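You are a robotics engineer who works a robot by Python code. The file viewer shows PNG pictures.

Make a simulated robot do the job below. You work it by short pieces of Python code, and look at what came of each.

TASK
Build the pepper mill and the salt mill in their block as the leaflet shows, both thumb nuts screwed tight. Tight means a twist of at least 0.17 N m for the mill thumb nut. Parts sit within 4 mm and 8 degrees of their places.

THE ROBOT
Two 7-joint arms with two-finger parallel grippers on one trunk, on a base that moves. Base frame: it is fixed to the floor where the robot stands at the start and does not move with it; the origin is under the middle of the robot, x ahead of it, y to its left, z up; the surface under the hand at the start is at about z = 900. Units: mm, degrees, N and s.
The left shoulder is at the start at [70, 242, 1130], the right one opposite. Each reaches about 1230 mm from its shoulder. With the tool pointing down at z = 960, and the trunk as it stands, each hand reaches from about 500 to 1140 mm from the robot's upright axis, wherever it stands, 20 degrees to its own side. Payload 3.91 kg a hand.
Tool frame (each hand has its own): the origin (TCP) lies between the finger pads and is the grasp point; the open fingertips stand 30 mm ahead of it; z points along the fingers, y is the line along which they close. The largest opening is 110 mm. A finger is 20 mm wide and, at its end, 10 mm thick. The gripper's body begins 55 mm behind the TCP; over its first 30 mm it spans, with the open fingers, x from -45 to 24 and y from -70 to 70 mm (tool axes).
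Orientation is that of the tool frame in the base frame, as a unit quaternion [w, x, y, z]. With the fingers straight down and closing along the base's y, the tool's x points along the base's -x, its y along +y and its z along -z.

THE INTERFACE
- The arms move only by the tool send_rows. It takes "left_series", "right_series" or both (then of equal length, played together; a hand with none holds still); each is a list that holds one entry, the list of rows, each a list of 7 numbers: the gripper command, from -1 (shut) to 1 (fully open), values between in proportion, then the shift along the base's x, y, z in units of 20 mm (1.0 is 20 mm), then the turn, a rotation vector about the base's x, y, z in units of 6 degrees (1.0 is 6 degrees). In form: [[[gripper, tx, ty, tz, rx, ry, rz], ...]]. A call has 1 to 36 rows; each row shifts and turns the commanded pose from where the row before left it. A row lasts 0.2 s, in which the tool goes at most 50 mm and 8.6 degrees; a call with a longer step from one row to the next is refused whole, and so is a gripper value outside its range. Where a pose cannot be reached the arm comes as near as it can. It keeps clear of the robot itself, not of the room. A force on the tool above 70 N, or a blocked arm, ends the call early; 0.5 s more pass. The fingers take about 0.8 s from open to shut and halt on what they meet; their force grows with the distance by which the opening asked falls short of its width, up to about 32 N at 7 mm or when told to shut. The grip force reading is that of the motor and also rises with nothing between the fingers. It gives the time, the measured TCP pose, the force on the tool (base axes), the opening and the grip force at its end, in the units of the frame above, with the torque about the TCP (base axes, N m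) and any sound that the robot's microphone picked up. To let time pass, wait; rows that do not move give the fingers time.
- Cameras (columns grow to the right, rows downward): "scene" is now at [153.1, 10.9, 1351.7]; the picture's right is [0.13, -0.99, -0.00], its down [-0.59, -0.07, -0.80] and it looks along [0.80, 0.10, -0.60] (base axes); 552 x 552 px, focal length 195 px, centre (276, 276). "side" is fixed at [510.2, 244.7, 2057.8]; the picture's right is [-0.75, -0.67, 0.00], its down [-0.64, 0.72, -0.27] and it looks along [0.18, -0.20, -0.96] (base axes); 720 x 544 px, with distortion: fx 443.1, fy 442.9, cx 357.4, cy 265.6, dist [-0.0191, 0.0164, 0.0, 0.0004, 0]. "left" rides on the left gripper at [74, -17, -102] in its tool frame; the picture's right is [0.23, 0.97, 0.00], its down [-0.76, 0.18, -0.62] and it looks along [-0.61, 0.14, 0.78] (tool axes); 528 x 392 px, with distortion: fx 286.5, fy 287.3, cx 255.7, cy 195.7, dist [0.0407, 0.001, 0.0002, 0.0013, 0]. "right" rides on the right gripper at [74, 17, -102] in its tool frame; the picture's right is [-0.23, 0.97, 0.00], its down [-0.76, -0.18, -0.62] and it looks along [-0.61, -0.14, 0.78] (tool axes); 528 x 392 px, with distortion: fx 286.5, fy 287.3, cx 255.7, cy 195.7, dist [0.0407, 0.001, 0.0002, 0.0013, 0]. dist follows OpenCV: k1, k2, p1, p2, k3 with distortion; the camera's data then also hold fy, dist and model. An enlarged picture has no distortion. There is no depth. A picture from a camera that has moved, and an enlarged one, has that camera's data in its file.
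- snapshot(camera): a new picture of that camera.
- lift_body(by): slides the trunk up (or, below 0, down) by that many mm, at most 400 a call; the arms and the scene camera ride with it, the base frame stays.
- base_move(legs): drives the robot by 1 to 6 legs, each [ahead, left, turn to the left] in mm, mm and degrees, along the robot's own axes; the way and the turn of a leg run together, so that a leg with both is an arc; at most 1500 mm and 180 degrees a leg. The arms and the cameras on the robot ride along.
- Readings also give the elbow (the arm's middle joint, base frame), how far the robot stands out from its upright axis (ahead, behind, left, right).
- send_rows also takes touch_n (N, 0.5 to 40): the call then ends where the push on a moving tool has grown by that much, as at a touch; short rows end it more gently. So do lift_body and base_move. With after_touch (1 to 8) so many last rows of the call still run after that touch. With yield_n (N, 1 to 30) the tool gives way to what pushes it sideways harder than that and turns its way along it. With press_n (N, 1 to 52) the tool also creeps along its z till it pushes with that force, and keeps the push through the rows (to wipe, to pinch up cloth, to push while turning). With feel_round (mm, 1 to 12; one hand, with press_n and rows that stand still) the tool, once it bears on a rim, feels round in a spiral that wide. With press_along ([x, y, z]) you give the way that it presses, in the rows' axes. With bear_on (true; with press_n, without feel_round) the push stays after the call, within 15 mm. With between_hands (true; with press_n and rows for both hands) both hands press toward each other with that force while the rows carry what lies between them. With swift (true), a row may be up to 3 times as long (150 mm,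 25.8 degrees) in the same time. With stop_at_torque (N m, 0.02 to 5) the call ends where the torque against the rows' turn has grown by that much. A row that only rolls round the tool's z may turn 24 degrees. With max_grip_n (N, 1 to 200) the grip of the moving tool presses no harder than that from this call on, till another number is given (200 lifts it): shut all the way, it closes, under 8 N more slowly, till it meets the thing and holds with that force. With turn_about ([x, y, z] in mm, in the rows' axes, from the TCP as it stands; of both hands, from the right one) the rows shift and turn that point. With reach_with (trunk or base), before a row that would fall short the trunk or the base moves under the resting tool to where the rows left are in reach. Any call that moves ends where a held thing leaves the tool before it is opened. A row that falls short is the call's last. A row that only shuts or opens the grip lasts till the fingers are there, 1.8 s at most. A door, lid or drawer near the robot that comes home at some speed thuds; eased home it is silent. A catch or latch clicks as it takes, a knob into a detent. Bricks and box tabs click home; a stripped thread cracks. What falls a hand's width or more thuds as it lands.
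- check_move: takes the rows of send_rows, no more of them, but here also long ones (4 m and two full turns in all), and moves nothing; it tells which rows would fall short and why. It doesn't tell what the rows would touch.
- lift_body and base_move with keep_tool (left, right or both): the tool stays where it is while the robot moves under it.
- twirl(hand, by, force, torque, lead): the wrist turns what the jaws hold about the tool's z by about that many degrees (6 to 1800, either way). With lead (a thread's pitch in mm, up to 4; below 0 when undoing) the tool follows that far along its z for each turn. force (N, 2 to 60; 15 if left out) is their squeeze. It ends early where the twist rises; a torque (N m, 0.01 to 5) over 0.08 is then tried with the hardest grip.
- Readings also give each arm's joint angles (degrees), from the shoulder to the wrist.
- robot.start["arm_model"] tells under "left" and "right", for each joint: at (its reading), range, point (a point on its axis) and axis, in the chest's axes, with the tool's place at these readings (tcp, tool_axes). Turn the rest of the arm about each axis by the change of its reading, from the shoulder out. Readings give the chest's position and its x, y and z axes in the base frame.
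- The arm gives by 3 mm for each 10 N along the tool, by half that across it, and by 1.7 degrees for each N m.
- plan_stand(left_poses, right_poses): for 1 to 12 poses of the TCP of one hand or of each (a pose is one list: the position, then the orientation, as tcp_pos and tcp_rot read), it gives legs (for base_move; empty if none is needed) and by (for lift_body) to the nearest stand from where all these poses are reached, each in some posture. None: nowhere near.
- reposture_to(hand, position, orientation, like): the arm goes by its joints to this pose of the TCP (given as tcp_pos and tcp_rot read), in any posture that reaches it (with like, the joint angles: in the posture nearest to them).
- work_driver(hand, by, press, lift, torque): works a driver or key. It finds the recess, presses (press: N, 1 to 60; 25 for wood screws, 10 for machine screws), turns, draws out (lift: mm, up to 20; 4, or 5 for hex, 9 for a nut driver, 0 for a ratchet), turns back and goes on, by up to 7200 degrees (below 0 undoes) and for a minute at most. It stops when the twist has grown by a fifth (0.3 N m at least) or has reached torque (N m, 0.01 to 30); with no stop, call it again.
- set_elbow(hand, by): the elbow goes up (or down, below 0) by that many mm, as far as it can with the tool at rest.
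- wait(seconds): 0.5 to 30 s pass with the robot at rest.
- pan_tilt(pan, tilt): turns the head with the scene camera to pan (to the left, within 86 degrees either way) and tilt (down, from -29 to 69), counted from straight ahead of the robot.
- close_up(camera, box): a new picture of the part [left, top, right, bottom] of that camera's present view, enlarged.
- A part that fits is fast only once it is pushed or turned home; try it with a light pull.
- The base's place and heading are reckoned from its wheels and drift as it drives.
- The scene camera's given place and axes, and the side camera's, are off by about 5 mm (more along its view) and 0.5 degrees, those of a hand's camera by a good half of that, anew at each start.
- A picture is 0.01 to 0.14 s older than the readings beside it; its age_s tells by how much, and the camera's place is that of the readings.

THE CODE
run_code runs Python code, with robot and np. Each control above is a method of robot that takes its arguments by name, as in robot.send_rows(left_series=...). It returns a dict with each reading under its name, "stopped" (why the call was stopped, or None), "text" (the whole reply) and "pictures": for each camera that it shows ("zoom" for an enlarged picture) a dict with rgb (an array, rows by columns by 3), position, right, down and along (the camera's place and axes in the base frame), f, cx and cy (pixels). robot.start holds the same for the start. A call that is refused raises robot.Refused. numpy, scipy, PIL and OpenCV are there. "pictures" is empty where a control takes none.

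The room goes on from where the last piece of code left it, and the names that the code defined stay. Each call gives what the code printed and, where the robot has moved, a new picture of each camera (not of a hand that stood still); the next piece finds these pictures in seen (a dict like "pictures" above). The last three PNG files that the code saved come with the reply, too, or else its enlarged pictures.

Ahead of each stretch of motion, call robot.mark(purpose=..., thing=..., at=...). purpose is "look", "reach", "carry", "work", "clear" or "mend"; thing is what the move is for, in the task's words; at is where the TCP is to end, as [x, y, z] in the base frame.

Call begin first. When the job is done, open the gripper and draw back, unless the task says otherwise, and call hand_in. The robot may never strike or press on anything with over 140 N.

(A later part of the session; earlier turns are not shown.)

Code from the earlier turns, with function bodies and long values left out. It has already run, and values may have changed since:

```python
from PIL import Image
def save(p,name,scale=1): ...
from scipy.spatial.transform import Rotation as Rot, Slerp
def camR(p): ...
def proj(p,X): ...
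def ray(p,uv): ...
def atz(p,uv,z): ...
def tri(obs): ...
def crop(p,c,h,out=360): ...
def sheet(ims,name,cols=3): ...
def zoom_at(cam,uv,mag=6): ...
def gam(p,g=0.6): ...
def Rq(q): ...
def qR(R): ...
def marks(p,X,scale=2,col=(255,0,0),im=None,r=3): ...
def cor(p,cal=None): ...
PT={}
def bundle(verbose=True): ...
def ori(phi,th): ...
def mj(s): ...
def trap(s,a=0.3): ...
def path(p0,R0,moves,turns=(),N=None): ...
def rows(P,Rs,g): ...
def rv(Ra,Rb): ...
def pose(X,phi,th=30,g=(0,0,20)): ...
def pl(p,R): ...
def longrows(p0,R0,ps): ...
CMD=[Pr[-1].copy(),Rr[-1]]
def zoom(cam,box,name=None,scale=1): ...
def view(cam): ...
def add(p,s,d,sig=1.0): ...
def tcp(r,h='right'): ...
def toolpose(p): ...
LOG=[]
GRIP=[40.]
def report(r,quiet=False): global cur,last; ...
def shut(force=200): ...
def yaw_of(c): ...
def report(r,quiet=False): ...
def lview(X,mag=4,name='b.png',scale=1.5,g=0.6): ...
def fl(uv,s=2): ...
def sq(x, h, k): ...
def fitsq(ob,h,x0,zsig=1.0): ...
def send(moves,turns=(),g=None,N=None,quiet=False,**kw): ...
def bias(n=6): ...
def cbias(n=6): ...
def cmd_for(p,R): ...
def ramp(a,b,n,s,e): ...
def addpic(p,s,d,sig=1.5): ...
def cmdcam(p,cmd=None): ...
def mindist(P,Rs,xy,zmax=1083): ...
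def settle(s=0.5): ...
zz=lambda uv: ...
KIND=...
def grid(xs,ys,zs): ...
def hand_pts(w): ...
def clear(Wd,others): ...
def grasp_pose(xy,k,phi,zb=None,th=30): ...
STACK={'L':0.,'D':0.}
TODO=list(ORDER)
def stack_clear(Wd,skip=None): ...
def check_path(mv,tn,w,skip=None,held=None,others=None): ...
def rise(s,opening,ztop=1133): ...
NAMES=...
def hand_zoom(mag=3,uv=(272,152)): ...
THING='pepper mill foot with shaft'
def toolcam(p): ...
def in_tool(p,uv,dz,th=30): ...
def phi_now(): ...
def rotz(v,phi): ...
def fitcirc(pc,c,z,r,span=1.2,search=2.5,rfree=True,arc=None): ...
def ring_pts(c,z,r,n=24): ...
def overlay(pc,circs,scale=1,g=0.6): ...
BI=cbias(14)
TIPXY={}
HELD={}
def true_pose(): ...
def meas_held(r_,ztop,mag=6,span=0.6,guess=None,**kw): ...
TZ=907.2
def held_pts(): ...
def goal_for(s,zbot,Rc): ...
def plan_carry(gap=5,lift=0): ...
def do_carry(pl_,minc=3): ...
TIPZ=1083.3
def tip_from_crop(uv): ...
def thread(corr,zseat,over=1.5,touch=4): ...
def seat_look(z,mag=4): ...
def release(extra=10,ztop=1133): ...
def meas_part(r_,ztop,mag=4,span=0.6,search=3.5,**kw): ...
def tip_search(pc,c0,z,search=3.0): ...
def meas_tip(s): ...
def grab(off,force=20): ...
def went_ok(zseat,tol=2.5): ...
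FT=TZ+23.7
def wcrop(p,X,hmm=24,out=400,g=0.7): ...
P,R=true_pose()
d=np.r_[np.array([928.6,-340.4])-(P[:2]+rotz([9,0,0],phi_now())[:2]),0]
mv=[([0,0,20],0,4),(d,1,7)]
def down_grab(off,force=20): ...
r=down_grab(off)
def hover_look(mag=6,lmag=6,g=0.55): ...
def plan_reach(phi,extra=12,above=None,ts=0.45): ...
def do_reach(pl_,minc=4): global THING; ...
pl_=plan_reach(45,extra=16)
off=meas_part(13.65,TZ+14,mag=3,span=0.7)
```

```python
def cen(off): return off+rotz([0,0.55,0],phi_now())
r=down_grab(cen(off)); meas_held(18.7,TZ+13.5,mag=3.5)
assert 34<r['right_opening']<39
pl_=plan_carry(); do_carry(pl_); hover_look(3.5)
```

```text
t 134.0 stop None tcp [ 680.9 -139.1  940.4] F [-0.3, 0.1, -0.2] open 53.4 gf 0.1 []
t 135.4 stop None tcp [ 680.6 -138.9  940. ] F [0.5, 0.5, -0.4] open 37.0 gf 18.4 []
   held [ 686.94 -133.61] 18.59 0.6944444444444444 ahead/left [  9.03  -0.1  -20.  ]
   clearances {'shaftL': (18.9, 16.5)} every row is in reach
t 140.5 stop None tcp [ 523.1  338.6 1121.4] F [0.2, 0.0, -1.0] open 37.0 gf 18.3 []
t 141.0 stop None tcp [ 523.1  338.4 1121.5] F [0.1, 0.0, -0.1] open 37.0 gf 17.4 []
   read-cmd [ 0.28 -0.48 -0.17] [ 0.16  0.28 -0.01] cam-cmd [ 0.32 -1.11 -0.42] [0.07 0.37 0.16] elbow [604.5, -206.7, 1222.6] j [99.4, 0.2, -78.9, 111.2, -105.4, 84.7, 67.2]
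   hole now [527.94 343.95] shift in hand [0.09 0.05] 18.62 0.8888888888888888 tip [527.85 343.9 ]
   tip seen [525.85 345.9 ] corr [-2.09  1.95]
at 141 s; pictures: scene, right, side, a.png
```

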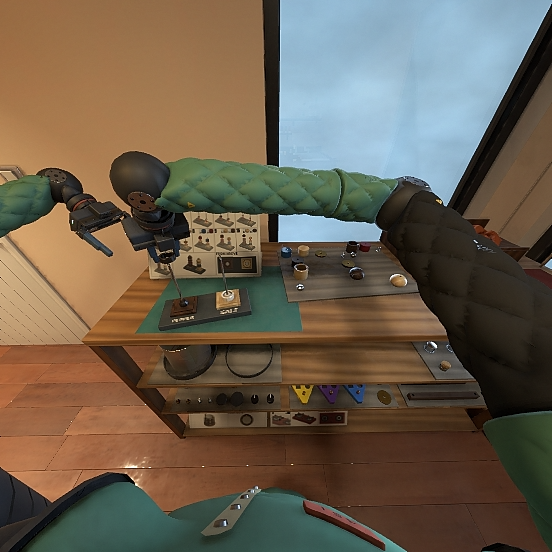

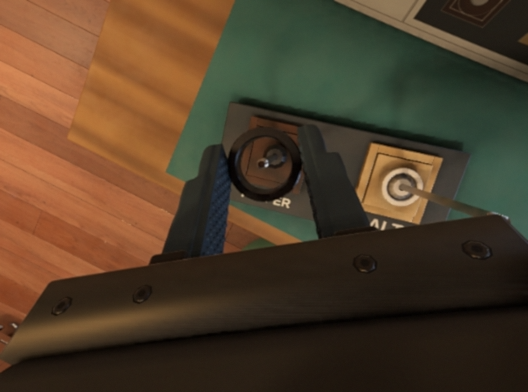

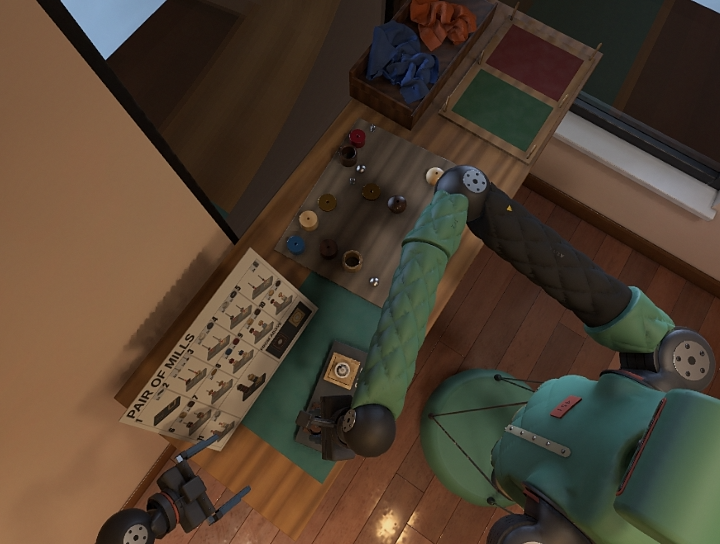

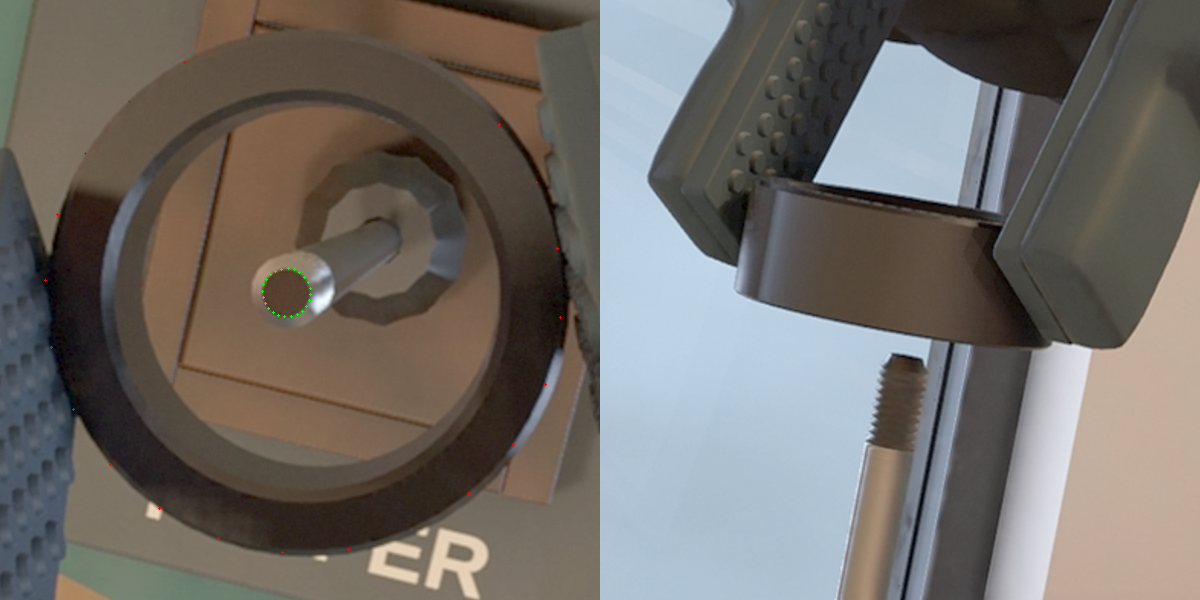

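```python
thread(HELD['tip']-HELD['now'],FT,over=0.5); assert went_ok(FT)
release()
def best_phi(extra,rng=range(-50,106,5)):
    n,k,s=TODO[0]; out=[]
    for phi in rng:
        p,R=grasp_pose(PT[n],k,phi); c,who=clear(p+R.apply(hand_pts(2*KIND[k][0]+extra)),TODO[1:]); out.append('%d:%d%s'%(phi,c,'' if c>15 else who))
    print(n,' '.join(out))
best_phi(10)
```

```text
t 149.4 stop None tcp [521.2 339.4 963.6] F [-1.1, 0.3, 1.4] open 37.0 gf 18.2 []
   went 157.9 of 157.4
   underside over seat -0.5
t 152.8 stop None tcp [ 520.9  340.3 1132. ] F [-0.2, 1.8, 0.0] open 47.1 gf 0.1 []
t 153.3 stop None tcp [ 520.9  340.3 1131.8] F [-0.7, -0.2, -0.1] open 47.1 gf 0.0 []
   read-cmd [ 0.17 -0.53 -1.2 ] [ 0.16  0.28 -0.01] cam-cmd [ 0.71 -1.18 -0.88] [0.07 0.28 0.18] elbow [601.4, -204.6, 1228.8] j [99.5, -0.2, -78.2, 110.8, -105.1, 85.3, 67.2]
   tip D [525.75 345.5 ]
spr1 -50:12nut2 -45:10nut2 -40:9nut2 -35:8nut2 -30:7nut2 -25:7nut2 -20:7nut2 -15:7nut2 -10:8nut2 -5:10nut2 0:10nut2 5:11nut2 10:11nut2 15:10nut2 20:8nut2 25:7nut2 30:6nut2 35:6nut2 40:5nut2 45:6nut2 50:6nut2 55:7nut2 60:8nut2 65:10nut2 70:12nut2 75:13disc2 80:12bodyD 85:11bodyD 90:10bodyD 95:9bodyD 100:9bodyD 105:10bodyD
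at 153 s; pictures: scene, right, side, a.png
```

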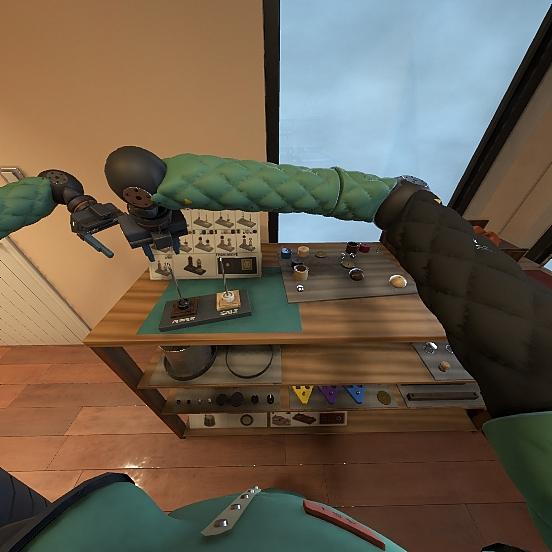

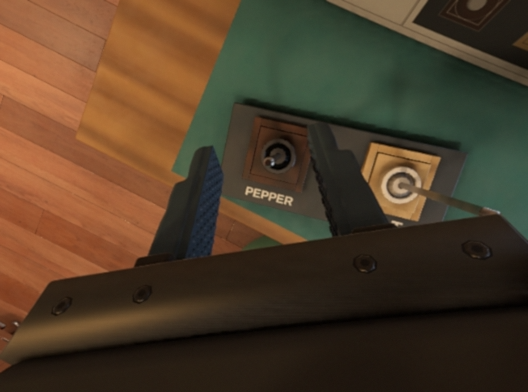

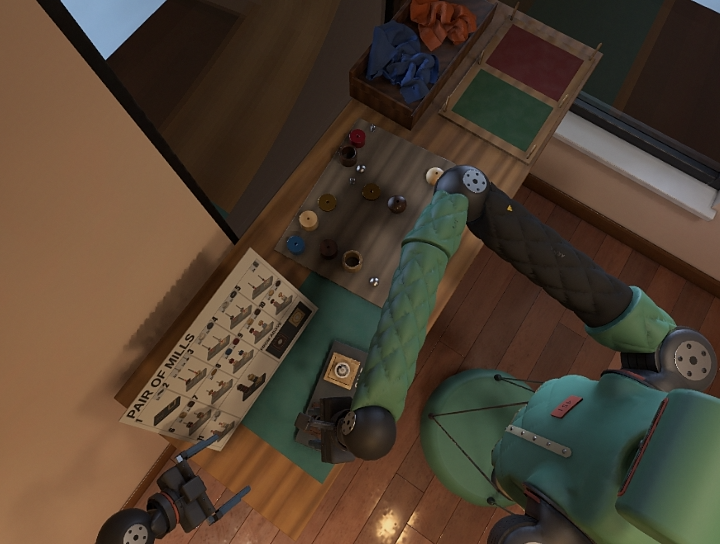

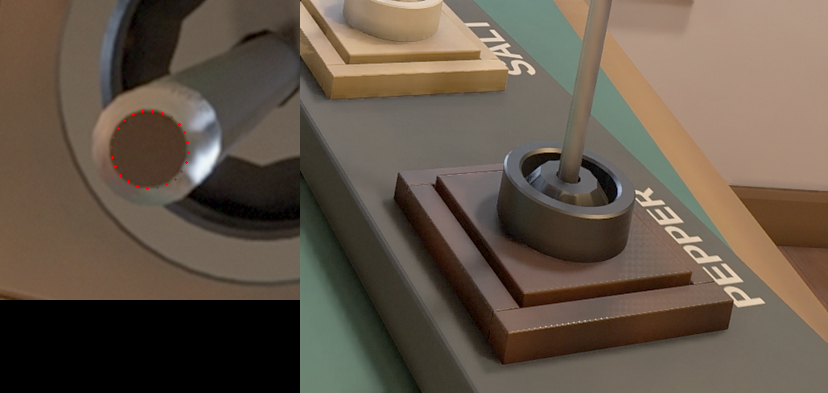

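```python
pl_=plan_reach(10,extra=11); do_reach(pl_); off=meas_part(6.2,TZ+20,mag=6,span=0.8)
```

```text
clearances {'shaftD': (18.8, 2.0), 'bodyD': (22.7, 26.0), 'nut2': (10.5, 31.0)} every row is in reach
t 159.4 stop None tcp [ 899.6 -186.7  968.5] F [-0.4, -0.1, -0.1] open 24.2 gf 0.0 []
t 159.9 stop None tcp [ 899.8 -187.   968. ] F [0.0, -0.1, 0.3] open 24.2 gf 0.0 []
   read-cmd [-1.15 -1.99 -0.57] [-0.05  0.05  0.09] cam-cmd [-0.66 -2.04 -0.55] [-0.2   0.01  0.12] elbow [484.3, -591.7, 1100.2] j [85.5, 44.2, -82.9, 99.8, -114.8, 73.0, 47.7]
   part [ 906.9  -183.09] vs map [-2.17  0.18] 6.26 0.9305555555555556 off ahead/left [-2.18  1.89]
at 160 s; pictures: scene, right, side, b.png
```

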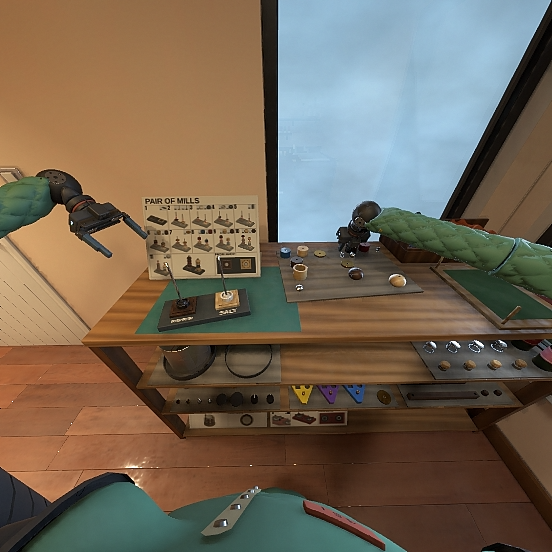

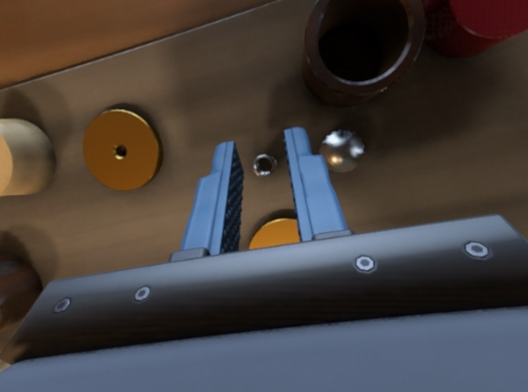

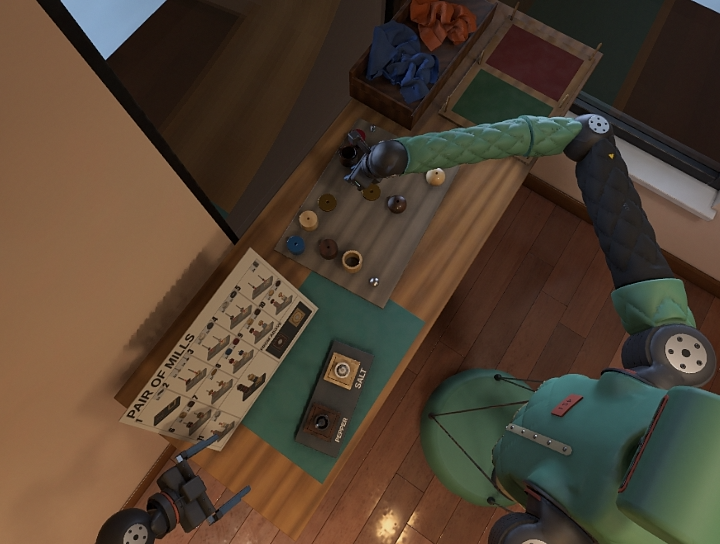

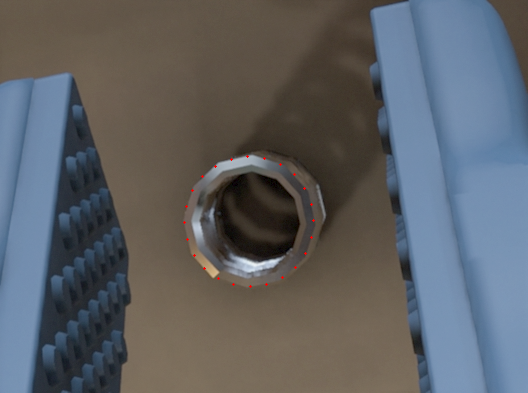

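```python
KIND['spr']=(6.3,20,10,35)
r=down_grab(cen(off),force=10); meas_held(6.25,TZ+20,mag=6).resize((528,393)).save('b.png')
assert 9<r['right_opening']<14
pl_=plan_carry(); do_carry(pl_); hover_look(6)
```

```text
t 161.7 stop None tcp [ 897.6 -185.3  941.5] F [0.3, -1.5, 0.3] open 24.2 gf 0.0 []
t 163.1 stop None tcp [ 897.5 -185.5  941.4] F [-0.4, 0.4, -0.3] open 13.0 gf 9.4 []
   held [ 907.98 -183.3 ] 6.21 0.5 ahead/left [ 11.03  -0.95 -15.  ]
   clearances {'nut2': (18.0, 0.0)} every row is in reach
t 168.2 stop None tcp [ 565.3  218.  1123. ] F [0.7, 0.9, 0.1] open 13.0 gf 9.3 []
t 168.7 stop None tcp [ 565.7  216.5 1122.3] F [0.0, 0.6, 0.5] open 13.0 gf 8.8 []
   read-cmd [-0.2  -1.82 -0.87] [-0.2   0.32  0.09] cam-cmd [-0.14 -1.83 -1.14] [-0.17  0.2   0.12] elbow [595.7, -337.2, 1208.9] j [97.8, 14.0, -77.6, 119.1, -103.1, 83.8, 61.2]
   hole now [572.35 224.2 ] shift in hand [-0.56  0.01] 6.41 0.9305555555555556 tip [572.87 224.24]
   tip seen [572.27 224.44] corr [-0.08  0.25]
at 169 s; pictures: scene, right, side, b.png, a.png
```

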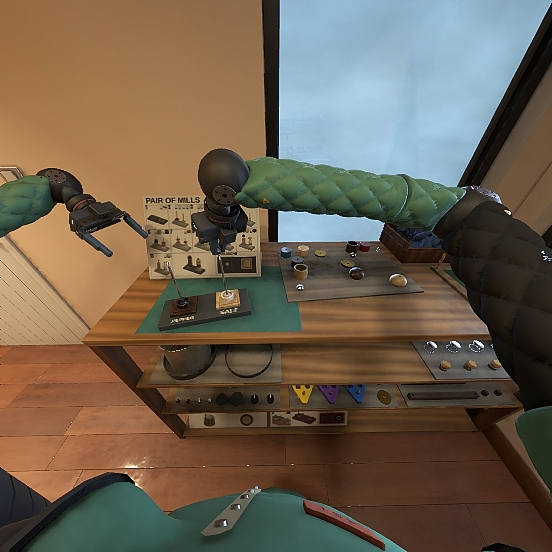

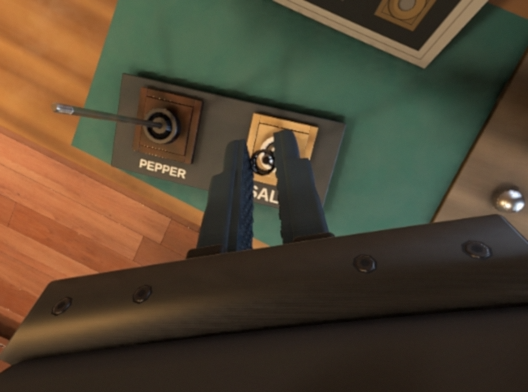

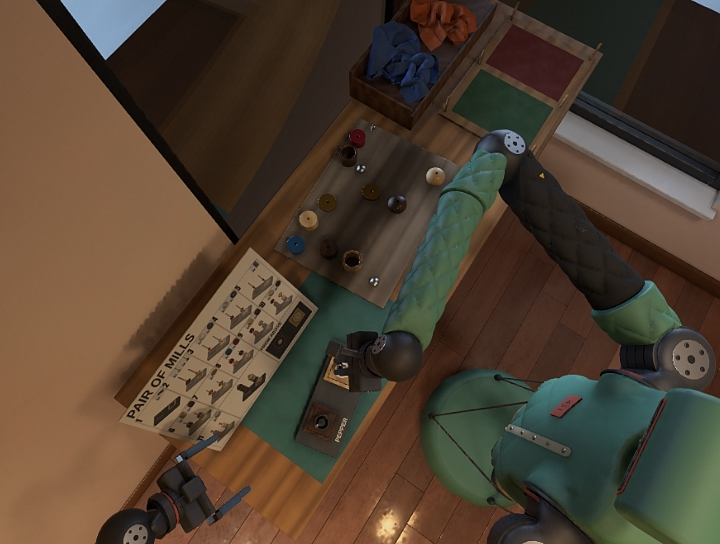

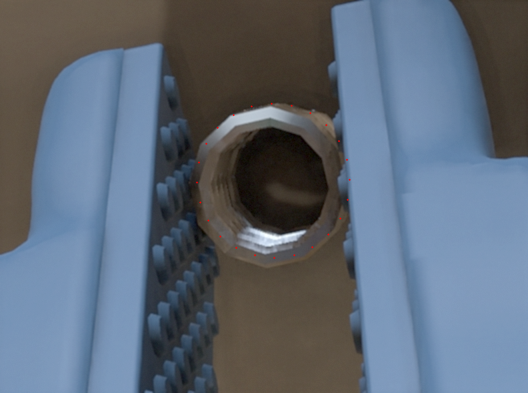

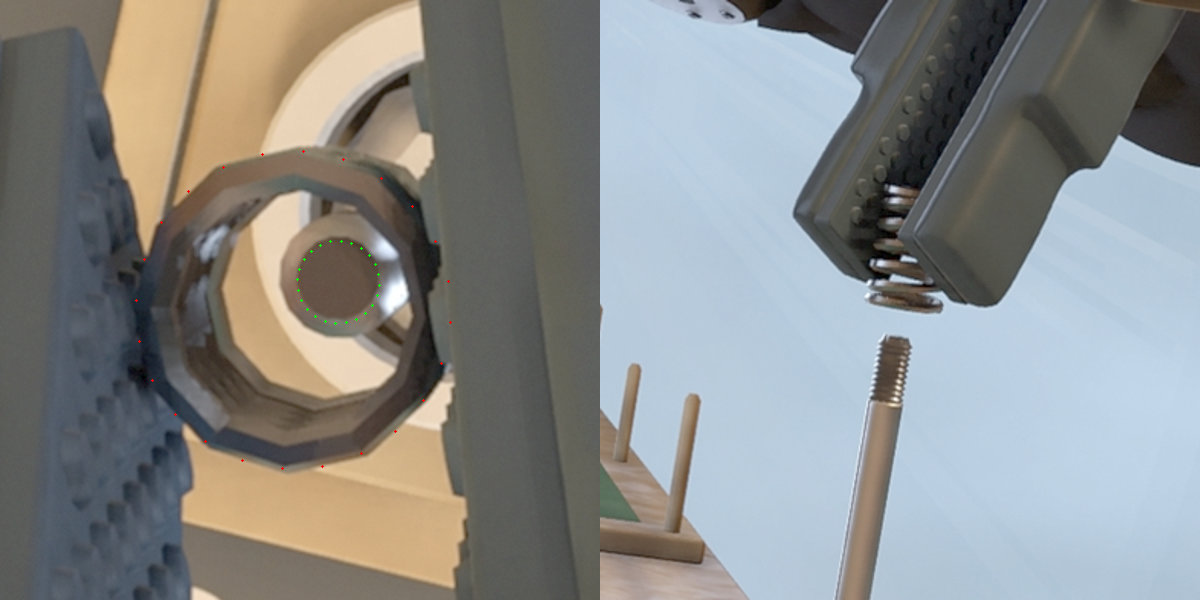

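```python
thread(HELD['tip']-HELD['now'],FT+14.5,over=0.8,touch=3); assert went_ok(FT+14.5)
release()
best_phi(10,range(-50,20,4))
```

```text
t 176.6 stop None tcp [564.9 217.6 978.9] F [-0.4, 0.0, 0.9] open 13.0 gf 9.4 []
   went 143.7 of 142.9
   underside over seat -0.8
t 180.2 stop None tcp [ 564.6  217.1 1131. ] F [-0.3, -1.0, 0.1] open 23.0 gf 0.0 []
t 180.7 stop None tcp [ 564.7  217.  1131. ] F [-0.1, 0.8, -0.1] open 23.0 gf 0.0 []
   read-cmd [-1.12 -1.56 -2.  ] [-0.17  0.46  0.23] cam-cmd [-0.27 -3.51 -1.01] [-0.28  0.39  0.08] elbow [596.4, -338.4, 1213.5] j [98.5, 14.0, -77.0, 118.7, -102.0, 84.1, 60.9]
   tip L [572.07 225.04]
spr2 -50:3red -46:3red -42:3red -38:3red -34:4red -30:5red -26:6red -22:7red -18:8red -14:8red -10:9red -6:9box -2:7box 2:5box 6:4box 10:1box 14:0box 18:0box
at 181 s; pictures: scene, right, side, a.png
```

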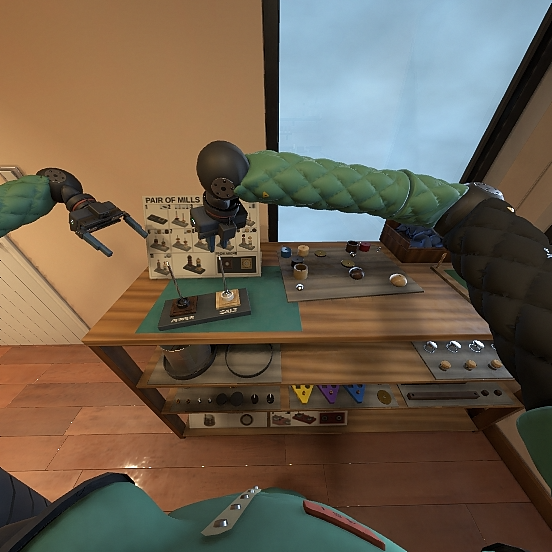

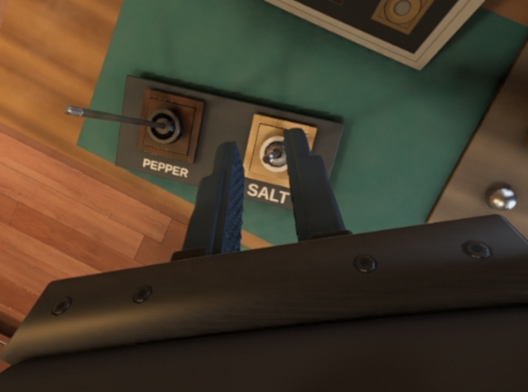

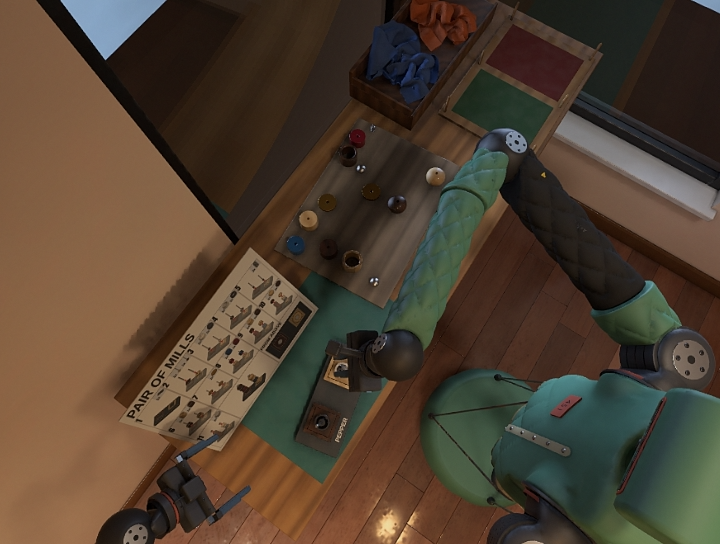

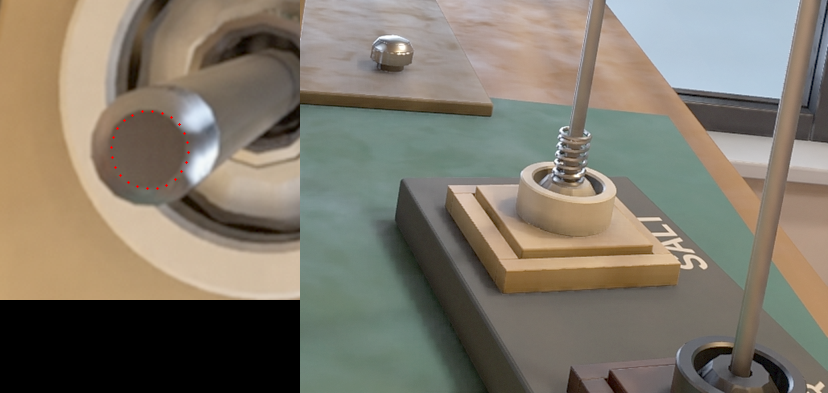

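```python
BI=[BI[0].copy(),BI[1].copy()]
def settle(s=0.5):
    r=robot.wait(seconds=s); LOG.pop(); report(r,True); l=LOG[-1]
    BI[0]=0.75*((l[2]+l[4])/2-l[0])+0.25*BI[0]; print('   bias',BI[0]); return r
l=LOG[-1]; BI[0]=0.75*((l[2]+l[4])/2-l[0])+0.25*BI[0]
TIPXY['L']=np.array([573.1,223.9]); TIPXY['D']=np.array([527.4,345.9])
pl_=plan_reach(-10,extra=11,above=55); do_reach(pl_); off=meas_part(6.3,TZ+21,mag=6,span=0.6)
v=view('side'); Z=zoom_at('side',proj(cor(v),[950,-370,960]),5); save(gam(Z,0.6),'a.png')
```

```text
clearances {'shaftL': (18.9, 2.0), 'red': (7.9, 32.0)} every row is in reach
t 186.8 stop None tcp [ 969.4 -350.2  997. ] F [0.5, 0.1, 0.8] open 23.0 gf 0.0 []
t 187.3 stop None tcp [ 969.4 -350.3  997.2] F [-0.7, 0.1, -1.2] open 23.0 gf 0.0 []
   bias [-1.02 -2.19 -1.31]
   part [ 978.46 -352.27] vs map [-1.04 -1.05] 6.23 0.8194444444444444 off ahead/left [-1.21 -0.  ]
at 187 s; pictures: scene, right, side, b.png, a.png
```

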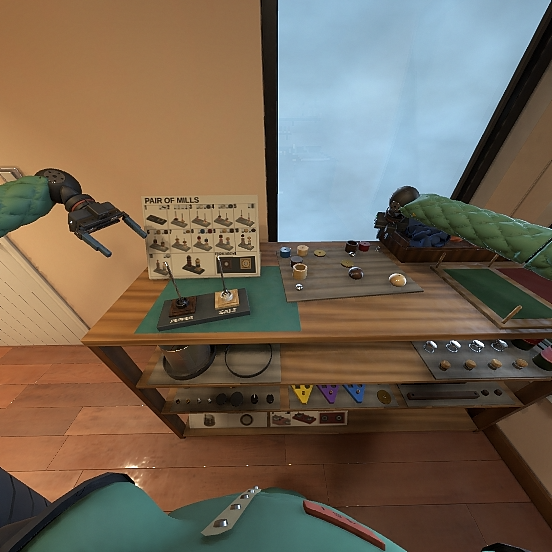

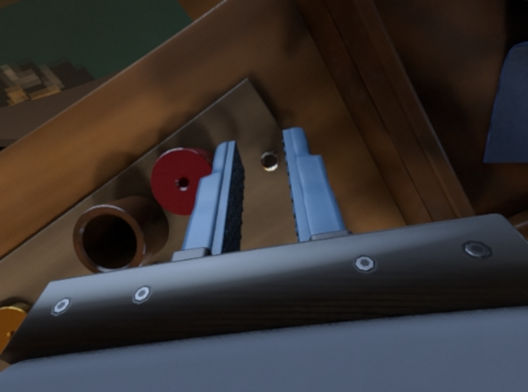

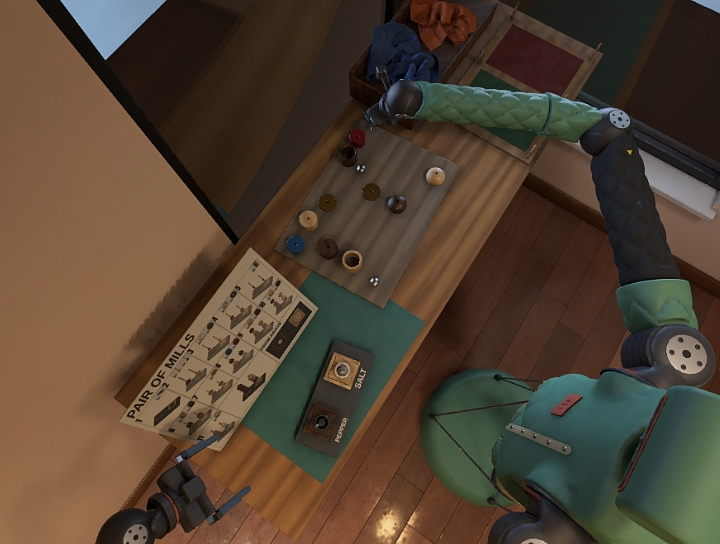

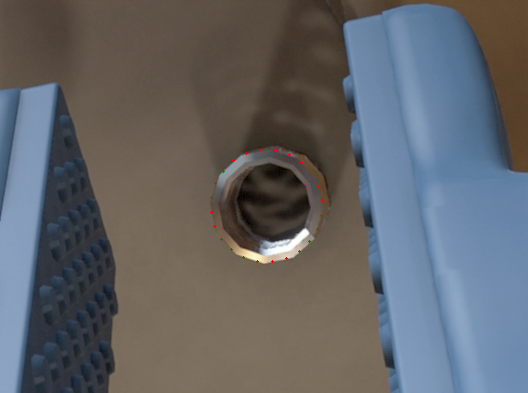

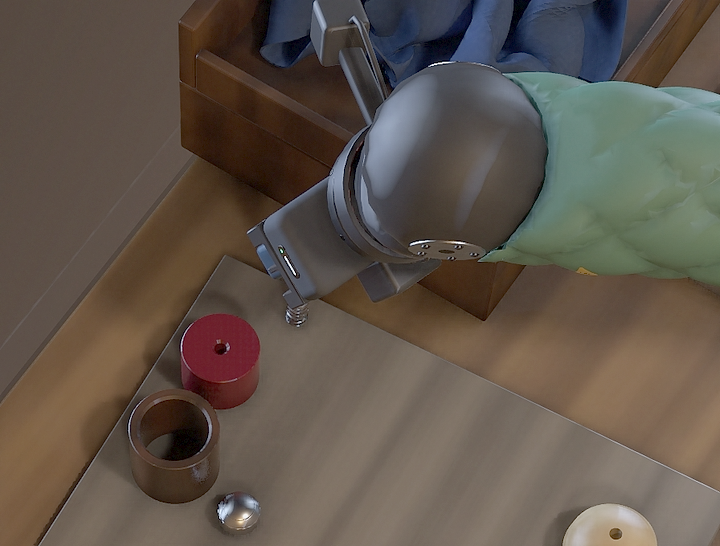

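```python
pc=cmdcam(cur); a_,b_=atz(pc,(322,0),989),atz(pc,(437,216),989); P,R=true_pose()
corners=P+R.apply(grid([-26,26],[-60],[-55,-125])); n_=np.array([-(a_-b_)[1],(a_-b_)[0],0]); n_/=np.linalg.norm(n_); gap=(corners-b_)@n_; print(a_,b_,gap,corners[:,2]-55)
assert gap.min()>5
r=down_grab(cen(off),force=10); meas_held(6.35,TZ+21,mag=6).resize((528,393)).save('b.png')
assert 9<r['right_opening']<14
pl_=plan_carry(lift=2); do_carry(pl_); hover_look(6)
```

```text
[1032.55 -399.91  989.  ] [ 931.1  -416.83  989.  ] [132.06 143.73 117.05 128.71] [ 976.62 1037.24 1002.62 1063.24]
t 190.7 stop None tcp [ 968.2 -349.   943.5] F [0.2, -0.4, 0.2] open 23.0 gf 0.1 []
t 191.9 stop None tcp [ 968.4 -349.1  943.3] F [0.3, 0.2, 0.2] open 13.1 gf 9.3 []
   held [ 978.87 -352.78] 6.36 0.7638888888888888 ahead/left [ 10.49  -0.98 -14.  ]
   clearances {'red': (12.9, 0.0)} every row is in reach
t 199.1 stop None tcp [ 520.2  338.9 1122.8] F [-0.2, 0.0, -0.9] open 13.0 gf 9.0 []
t 199.6 stop None tcp [ 520.2  338.8 1123.1] F [-0.4, 0.3, -0.6] open 13.0 gf 9.2 []
   bias [-0.49 -2.42 -1.83]
   hole now [527.9  345.68] shift in hand [-0.1   0.09] 6.28 1.0 tip [527.4 345.9]
   tip seen [527.3 345.2] corr [-0.6  -0.48]
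at 200 s; pictures: scene, right, side, b.png, a.png
```

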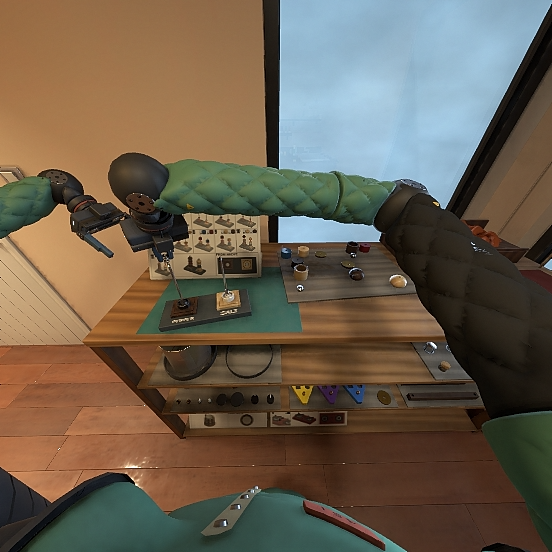

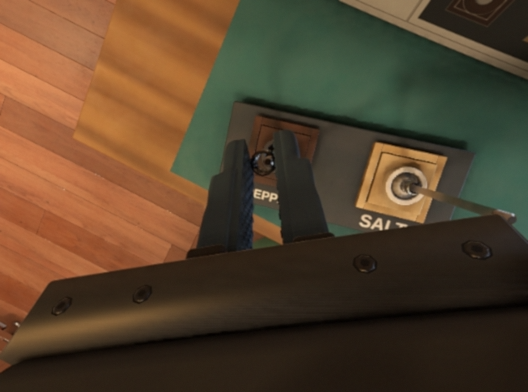

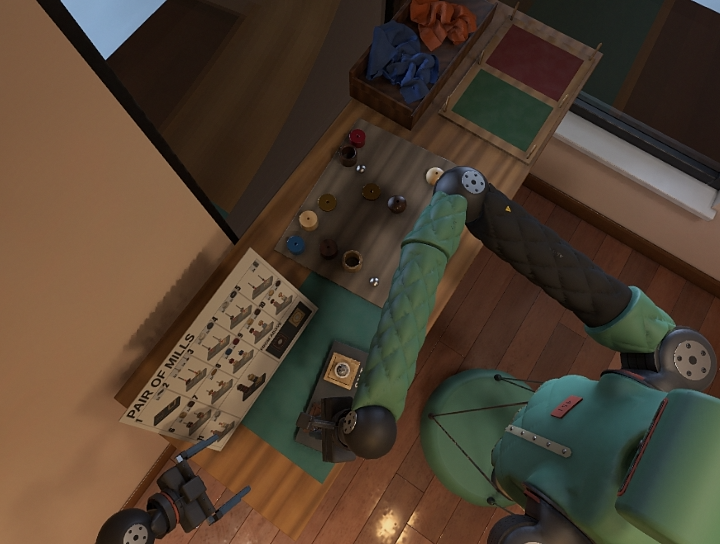

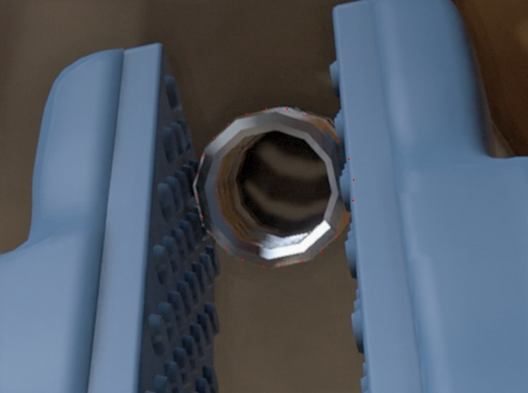

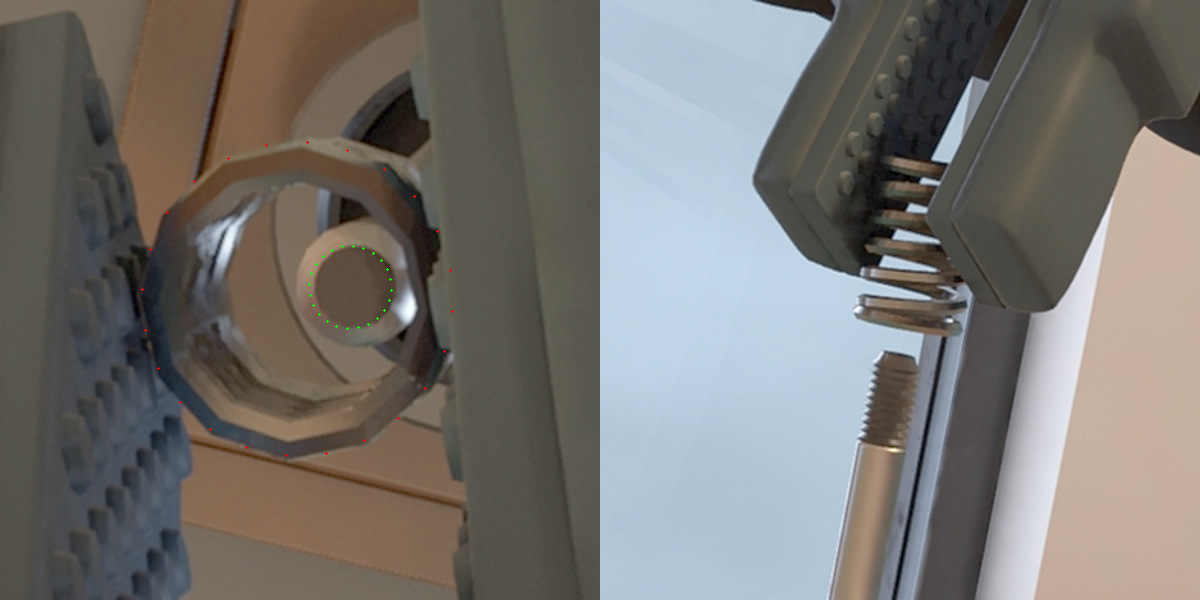

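```python
thread(HELD['tip']-HELD['now'],FT+14.5,over=0.8,touch=3); assert went_ok(FT+14.5)
release()
pl_=plan_reach(20,extra=16); do_reach(pl_); off=meas_part(28,TZ+39.5,mag=2.5,span=1.2)
```

```text
t 207.5 stop None tcp [519.1 338.3 980.8] F [-0.6, 0.1, -0.5] open 13.0 gf 8.8 []
   went 143.2 of 142.4
   underside over seat -0.8
t 210.8 stop None tcp [ 520.4  337.8 1132.4] F [0.1, 0.6, 0.5] open 23.0 gf 0.1 []
t 211.3 stop None tcp [ 520.4  337.9 1132.2] F [0.2, 0.2, 0.2] open 23.0 gf 0.0 []
   bias [ 0.06 -2.76 -1.09]
   tip D [528.05 345.3 ]
   clearances {'shaftD': (20.4, 3.0), 'shaftL': (24.4, 7.0)} every row is in reach
t 215.8 stop None tcp [734.6  -6.3 986.8] F [0.2, 0.2, -0.2] open 72.7 gf 0.0 []
t 216.3 stop None tcp [734.6  -6.2 987. ] F [0.4, -0.4, -0.1] open 72.7 gf 0.1 []
   bias [-0.91 -2.39 -2.39]
   part [742.74  -2.41] vs map [-2.48 -0.31] 28.02 0.2777777777777778 off ahead/left [-1.49  1.21]
at 216 s; pictures: scene, right, side, a.png, b.png
```

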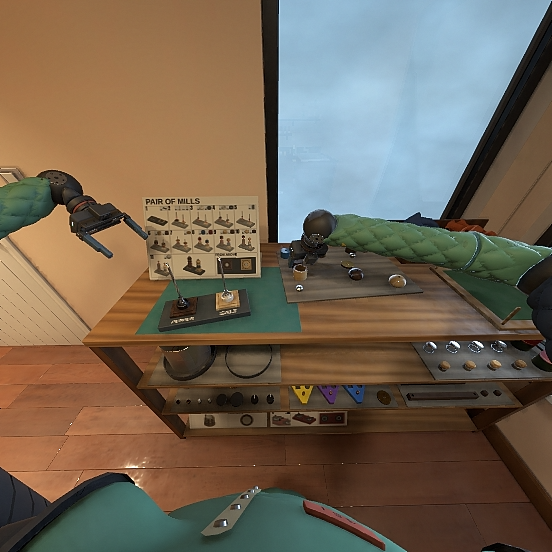

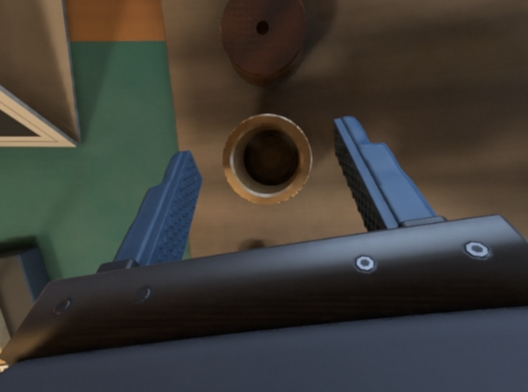

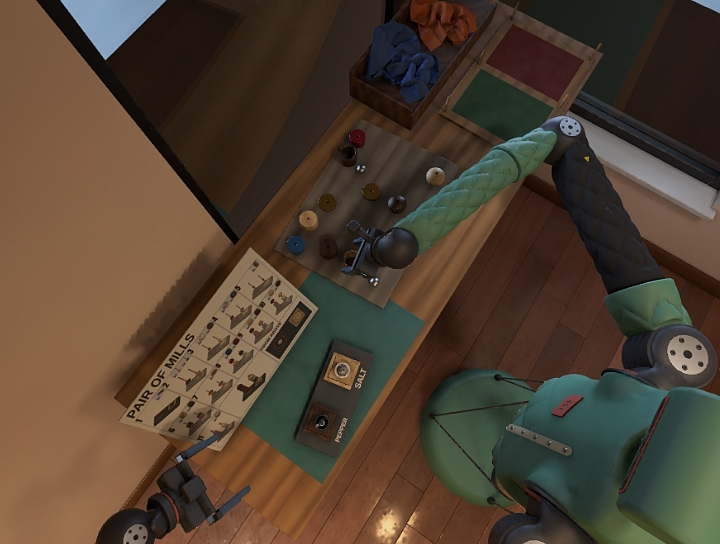

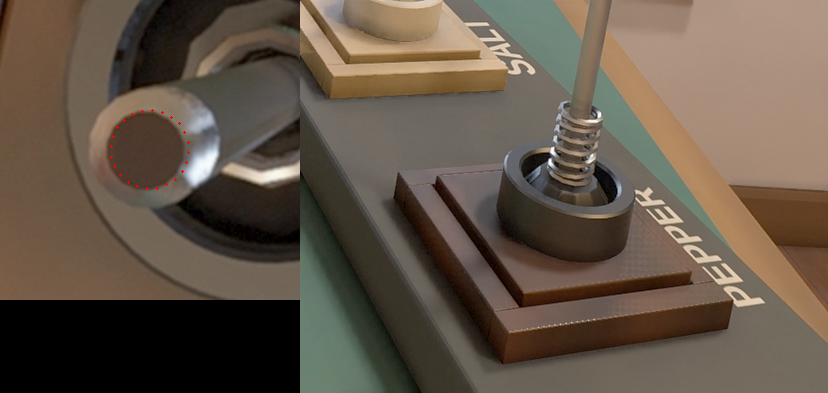

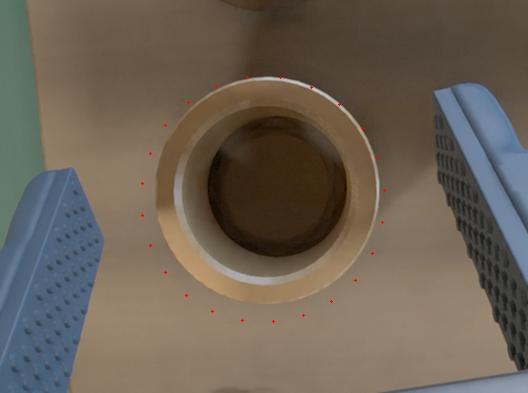

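```python
KIND['body']=(26,40,10,47)
off=meas_part(25.8,TZ+39.5,mag=2.5,span=0.8)
r=down_grab(cen(off),force=20); meas_held(25.8,TZ+39.5,mag=2.5).resize((528,393)).save('b.png')
assert 48<r['right_opening']<54
pl_=plan_carry(); do_carry(pl_); hover_look(2.5,4)
def meas_below(r_,z,span=0.5):
    n,k,s=TODO[0]; p=zoom_at('right',proj(cmdcam(cur),[*TIPXY[s],z]),6); pc=cmdcam(p,CMD); c,rr_,ql=fitcirc(pc,TIPXY[s],z,r_,span=span); print('   below',c,round(rr_,2),ql,'corr',c-HELD['now']); overlay(pc,[(c,z,rr_)]).save('c.png'); return c
cr=meas_below(13.7,FT+13.5)
```

```text
part [745.05  -3.11] vs map [-0.18 -1.01] 25.75 0.9166666666666666 off ahead/left [ 0.44 -0.24]
t 218.6 stop None tcp [735.6  -6.8 954.6] F [0.8, 0.1, 0.5] open 72.7 gf 0.0 []
t 220.0 stop None tcp [736.7  -5.4 955.2] F [0.2, 0.8, 0.4] open 50.5 gf 18.7 []
   held [745.35  -3.19] 25.48 0.7916666666666666 ahead/left [10.26 -0.73 -7.5 ]
   clearances {'upD': (20.4, 0.0)} every row is in reach
t 223.8 stop None tcp [ 566.6  218.  1136.8] F [-0.3, -0.5, -0.3] open 50.5 gf 18.0 []
t 224.3 stop None tcp [ 566.6  218.  1137. ] F [0.1, -0.2, -0.1] open 50.5 gf 19.0 []
   bias [ 0.03 -1.8  -1.64]
   hole now [574.08 224.46] shift in hand [0.   0.04] 25.46 0.8472222222222222 tip [573.1 223.9]
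   tip seen [573.1 223.8] corr [-0.98 -0.66]
   below [572.61 222.82] 13.81 0.8333333333333334 corr [-1.48 -1.63]
at 224 s; pictures: scene, right, side, b.png, a.png, c.png
```

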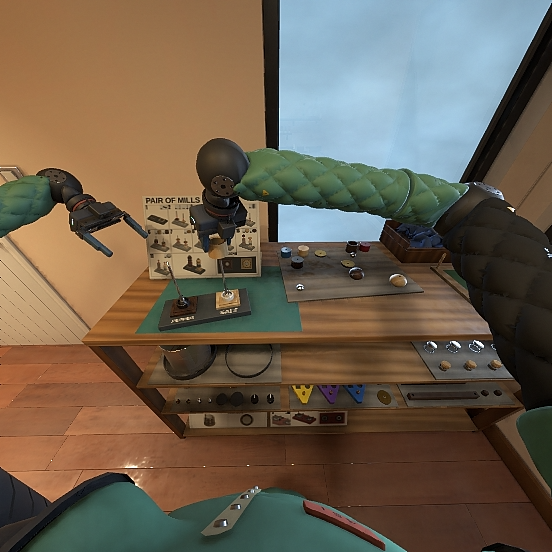

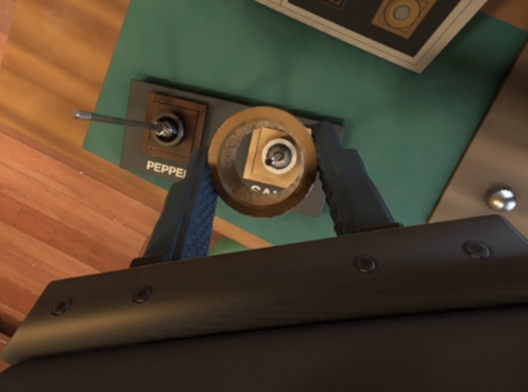

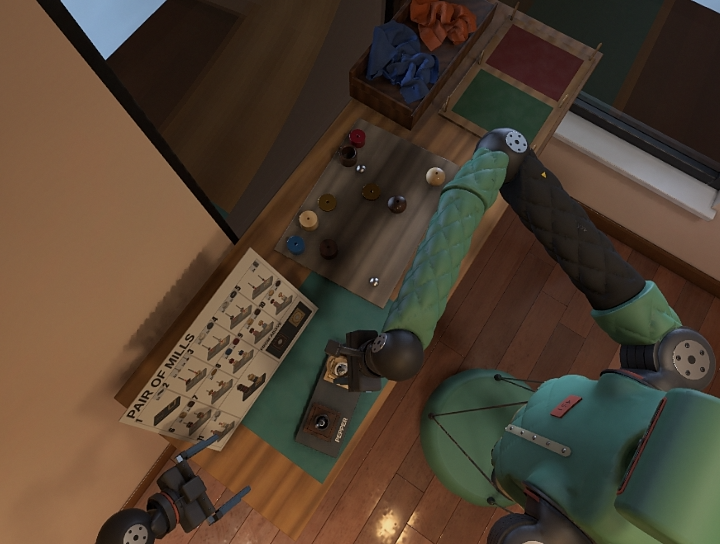

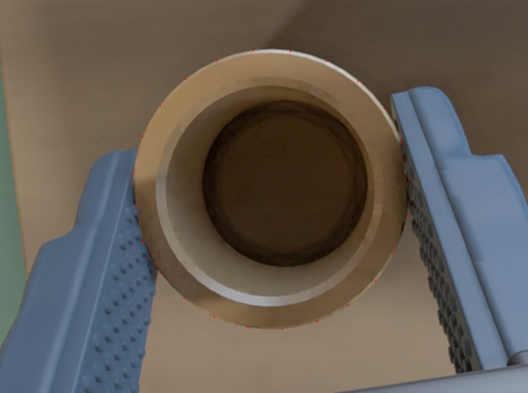

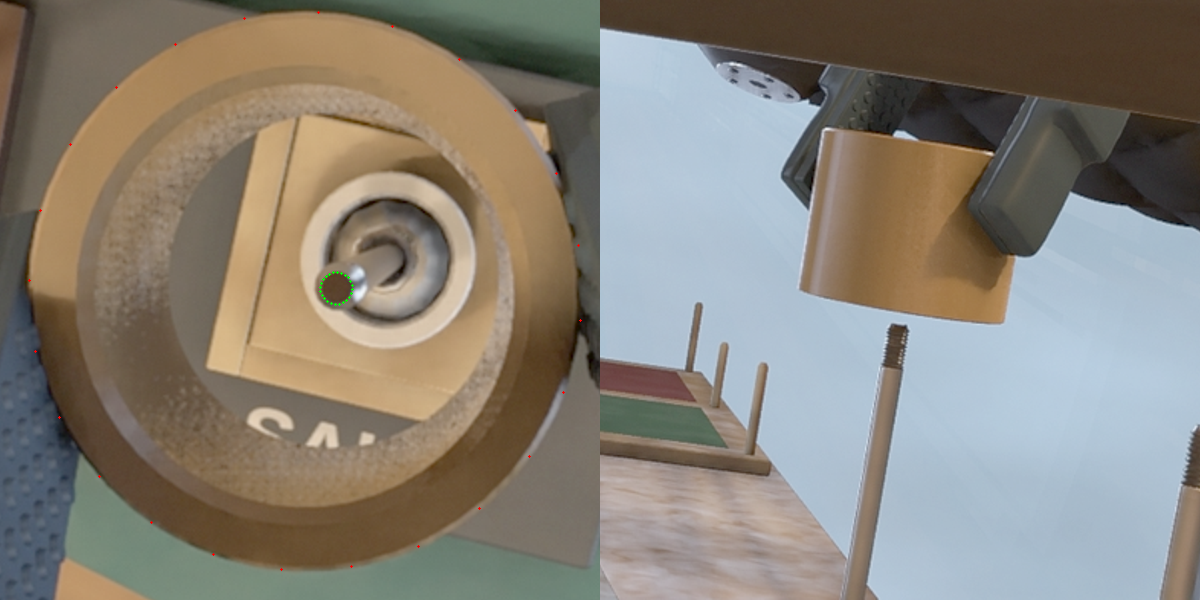

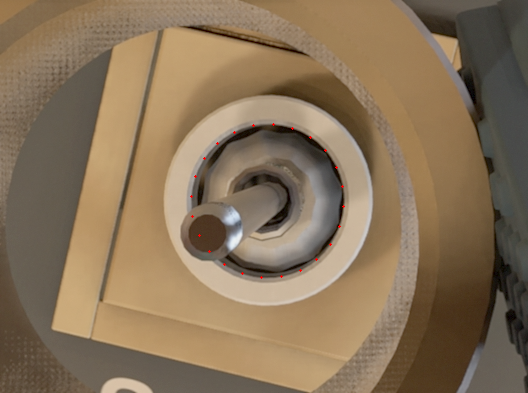

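```python
thread((HELD['tip']+cr)/2-HELD['now'],FT,over=1.0); assert went_ok(FT)
STACK['L']=40; release()
best_phi(10,range(-60,100,5))
```

```text
t 233.2 stop stopped in row 32 (right hand): the force on the tool changed by as much as was asked; the commanded pose now lies on the row's line, as far along as the tool got tcp [565.  216.4 979.4] F [-0.1, -1.0, 0.7] open 50.5 gf 18.0 ["stopped in row 32 (right hand): the force on the tool changed by as much as was asked; the commanded pose now lies on the row's line, as far along as the tool got"]
   went 156.8 of 158.1
   underside over seat 1.4
t 236.4 stop None tcp [ 566.   217.4 1132.3] F [-0.1, 0.7, 0.1] open 62.7 gf 0.1 []
t 236.9 stop None tcp [ 565.9  217.4 1132.2] F [-0.3, -0.5, 0.0] open 62.7 gf 0.0 []
   bias [ 0.84 -1.87 -1.35]
   tip L [574.07 224.04]
bodyD -60:6nut2 -55:9nut2 -50:13nut2 -45:15 -40:16 -35:13red -30:10red -25:6red -20:3red -15:1red -10:0red -5:0red 0:0red 5:0red 10:0red 15:0red 20:0red 25:0red 30:0red 35:0red 40:0red 45:0red 50:2red 55:4red 60:5nut2 65:2nut2 70:0nut2 75:0nut2 80:0nut2 85:0nut2 90:0nut2 95:0nut2
at 237 s; pictures: scene, right, side, a.png
```

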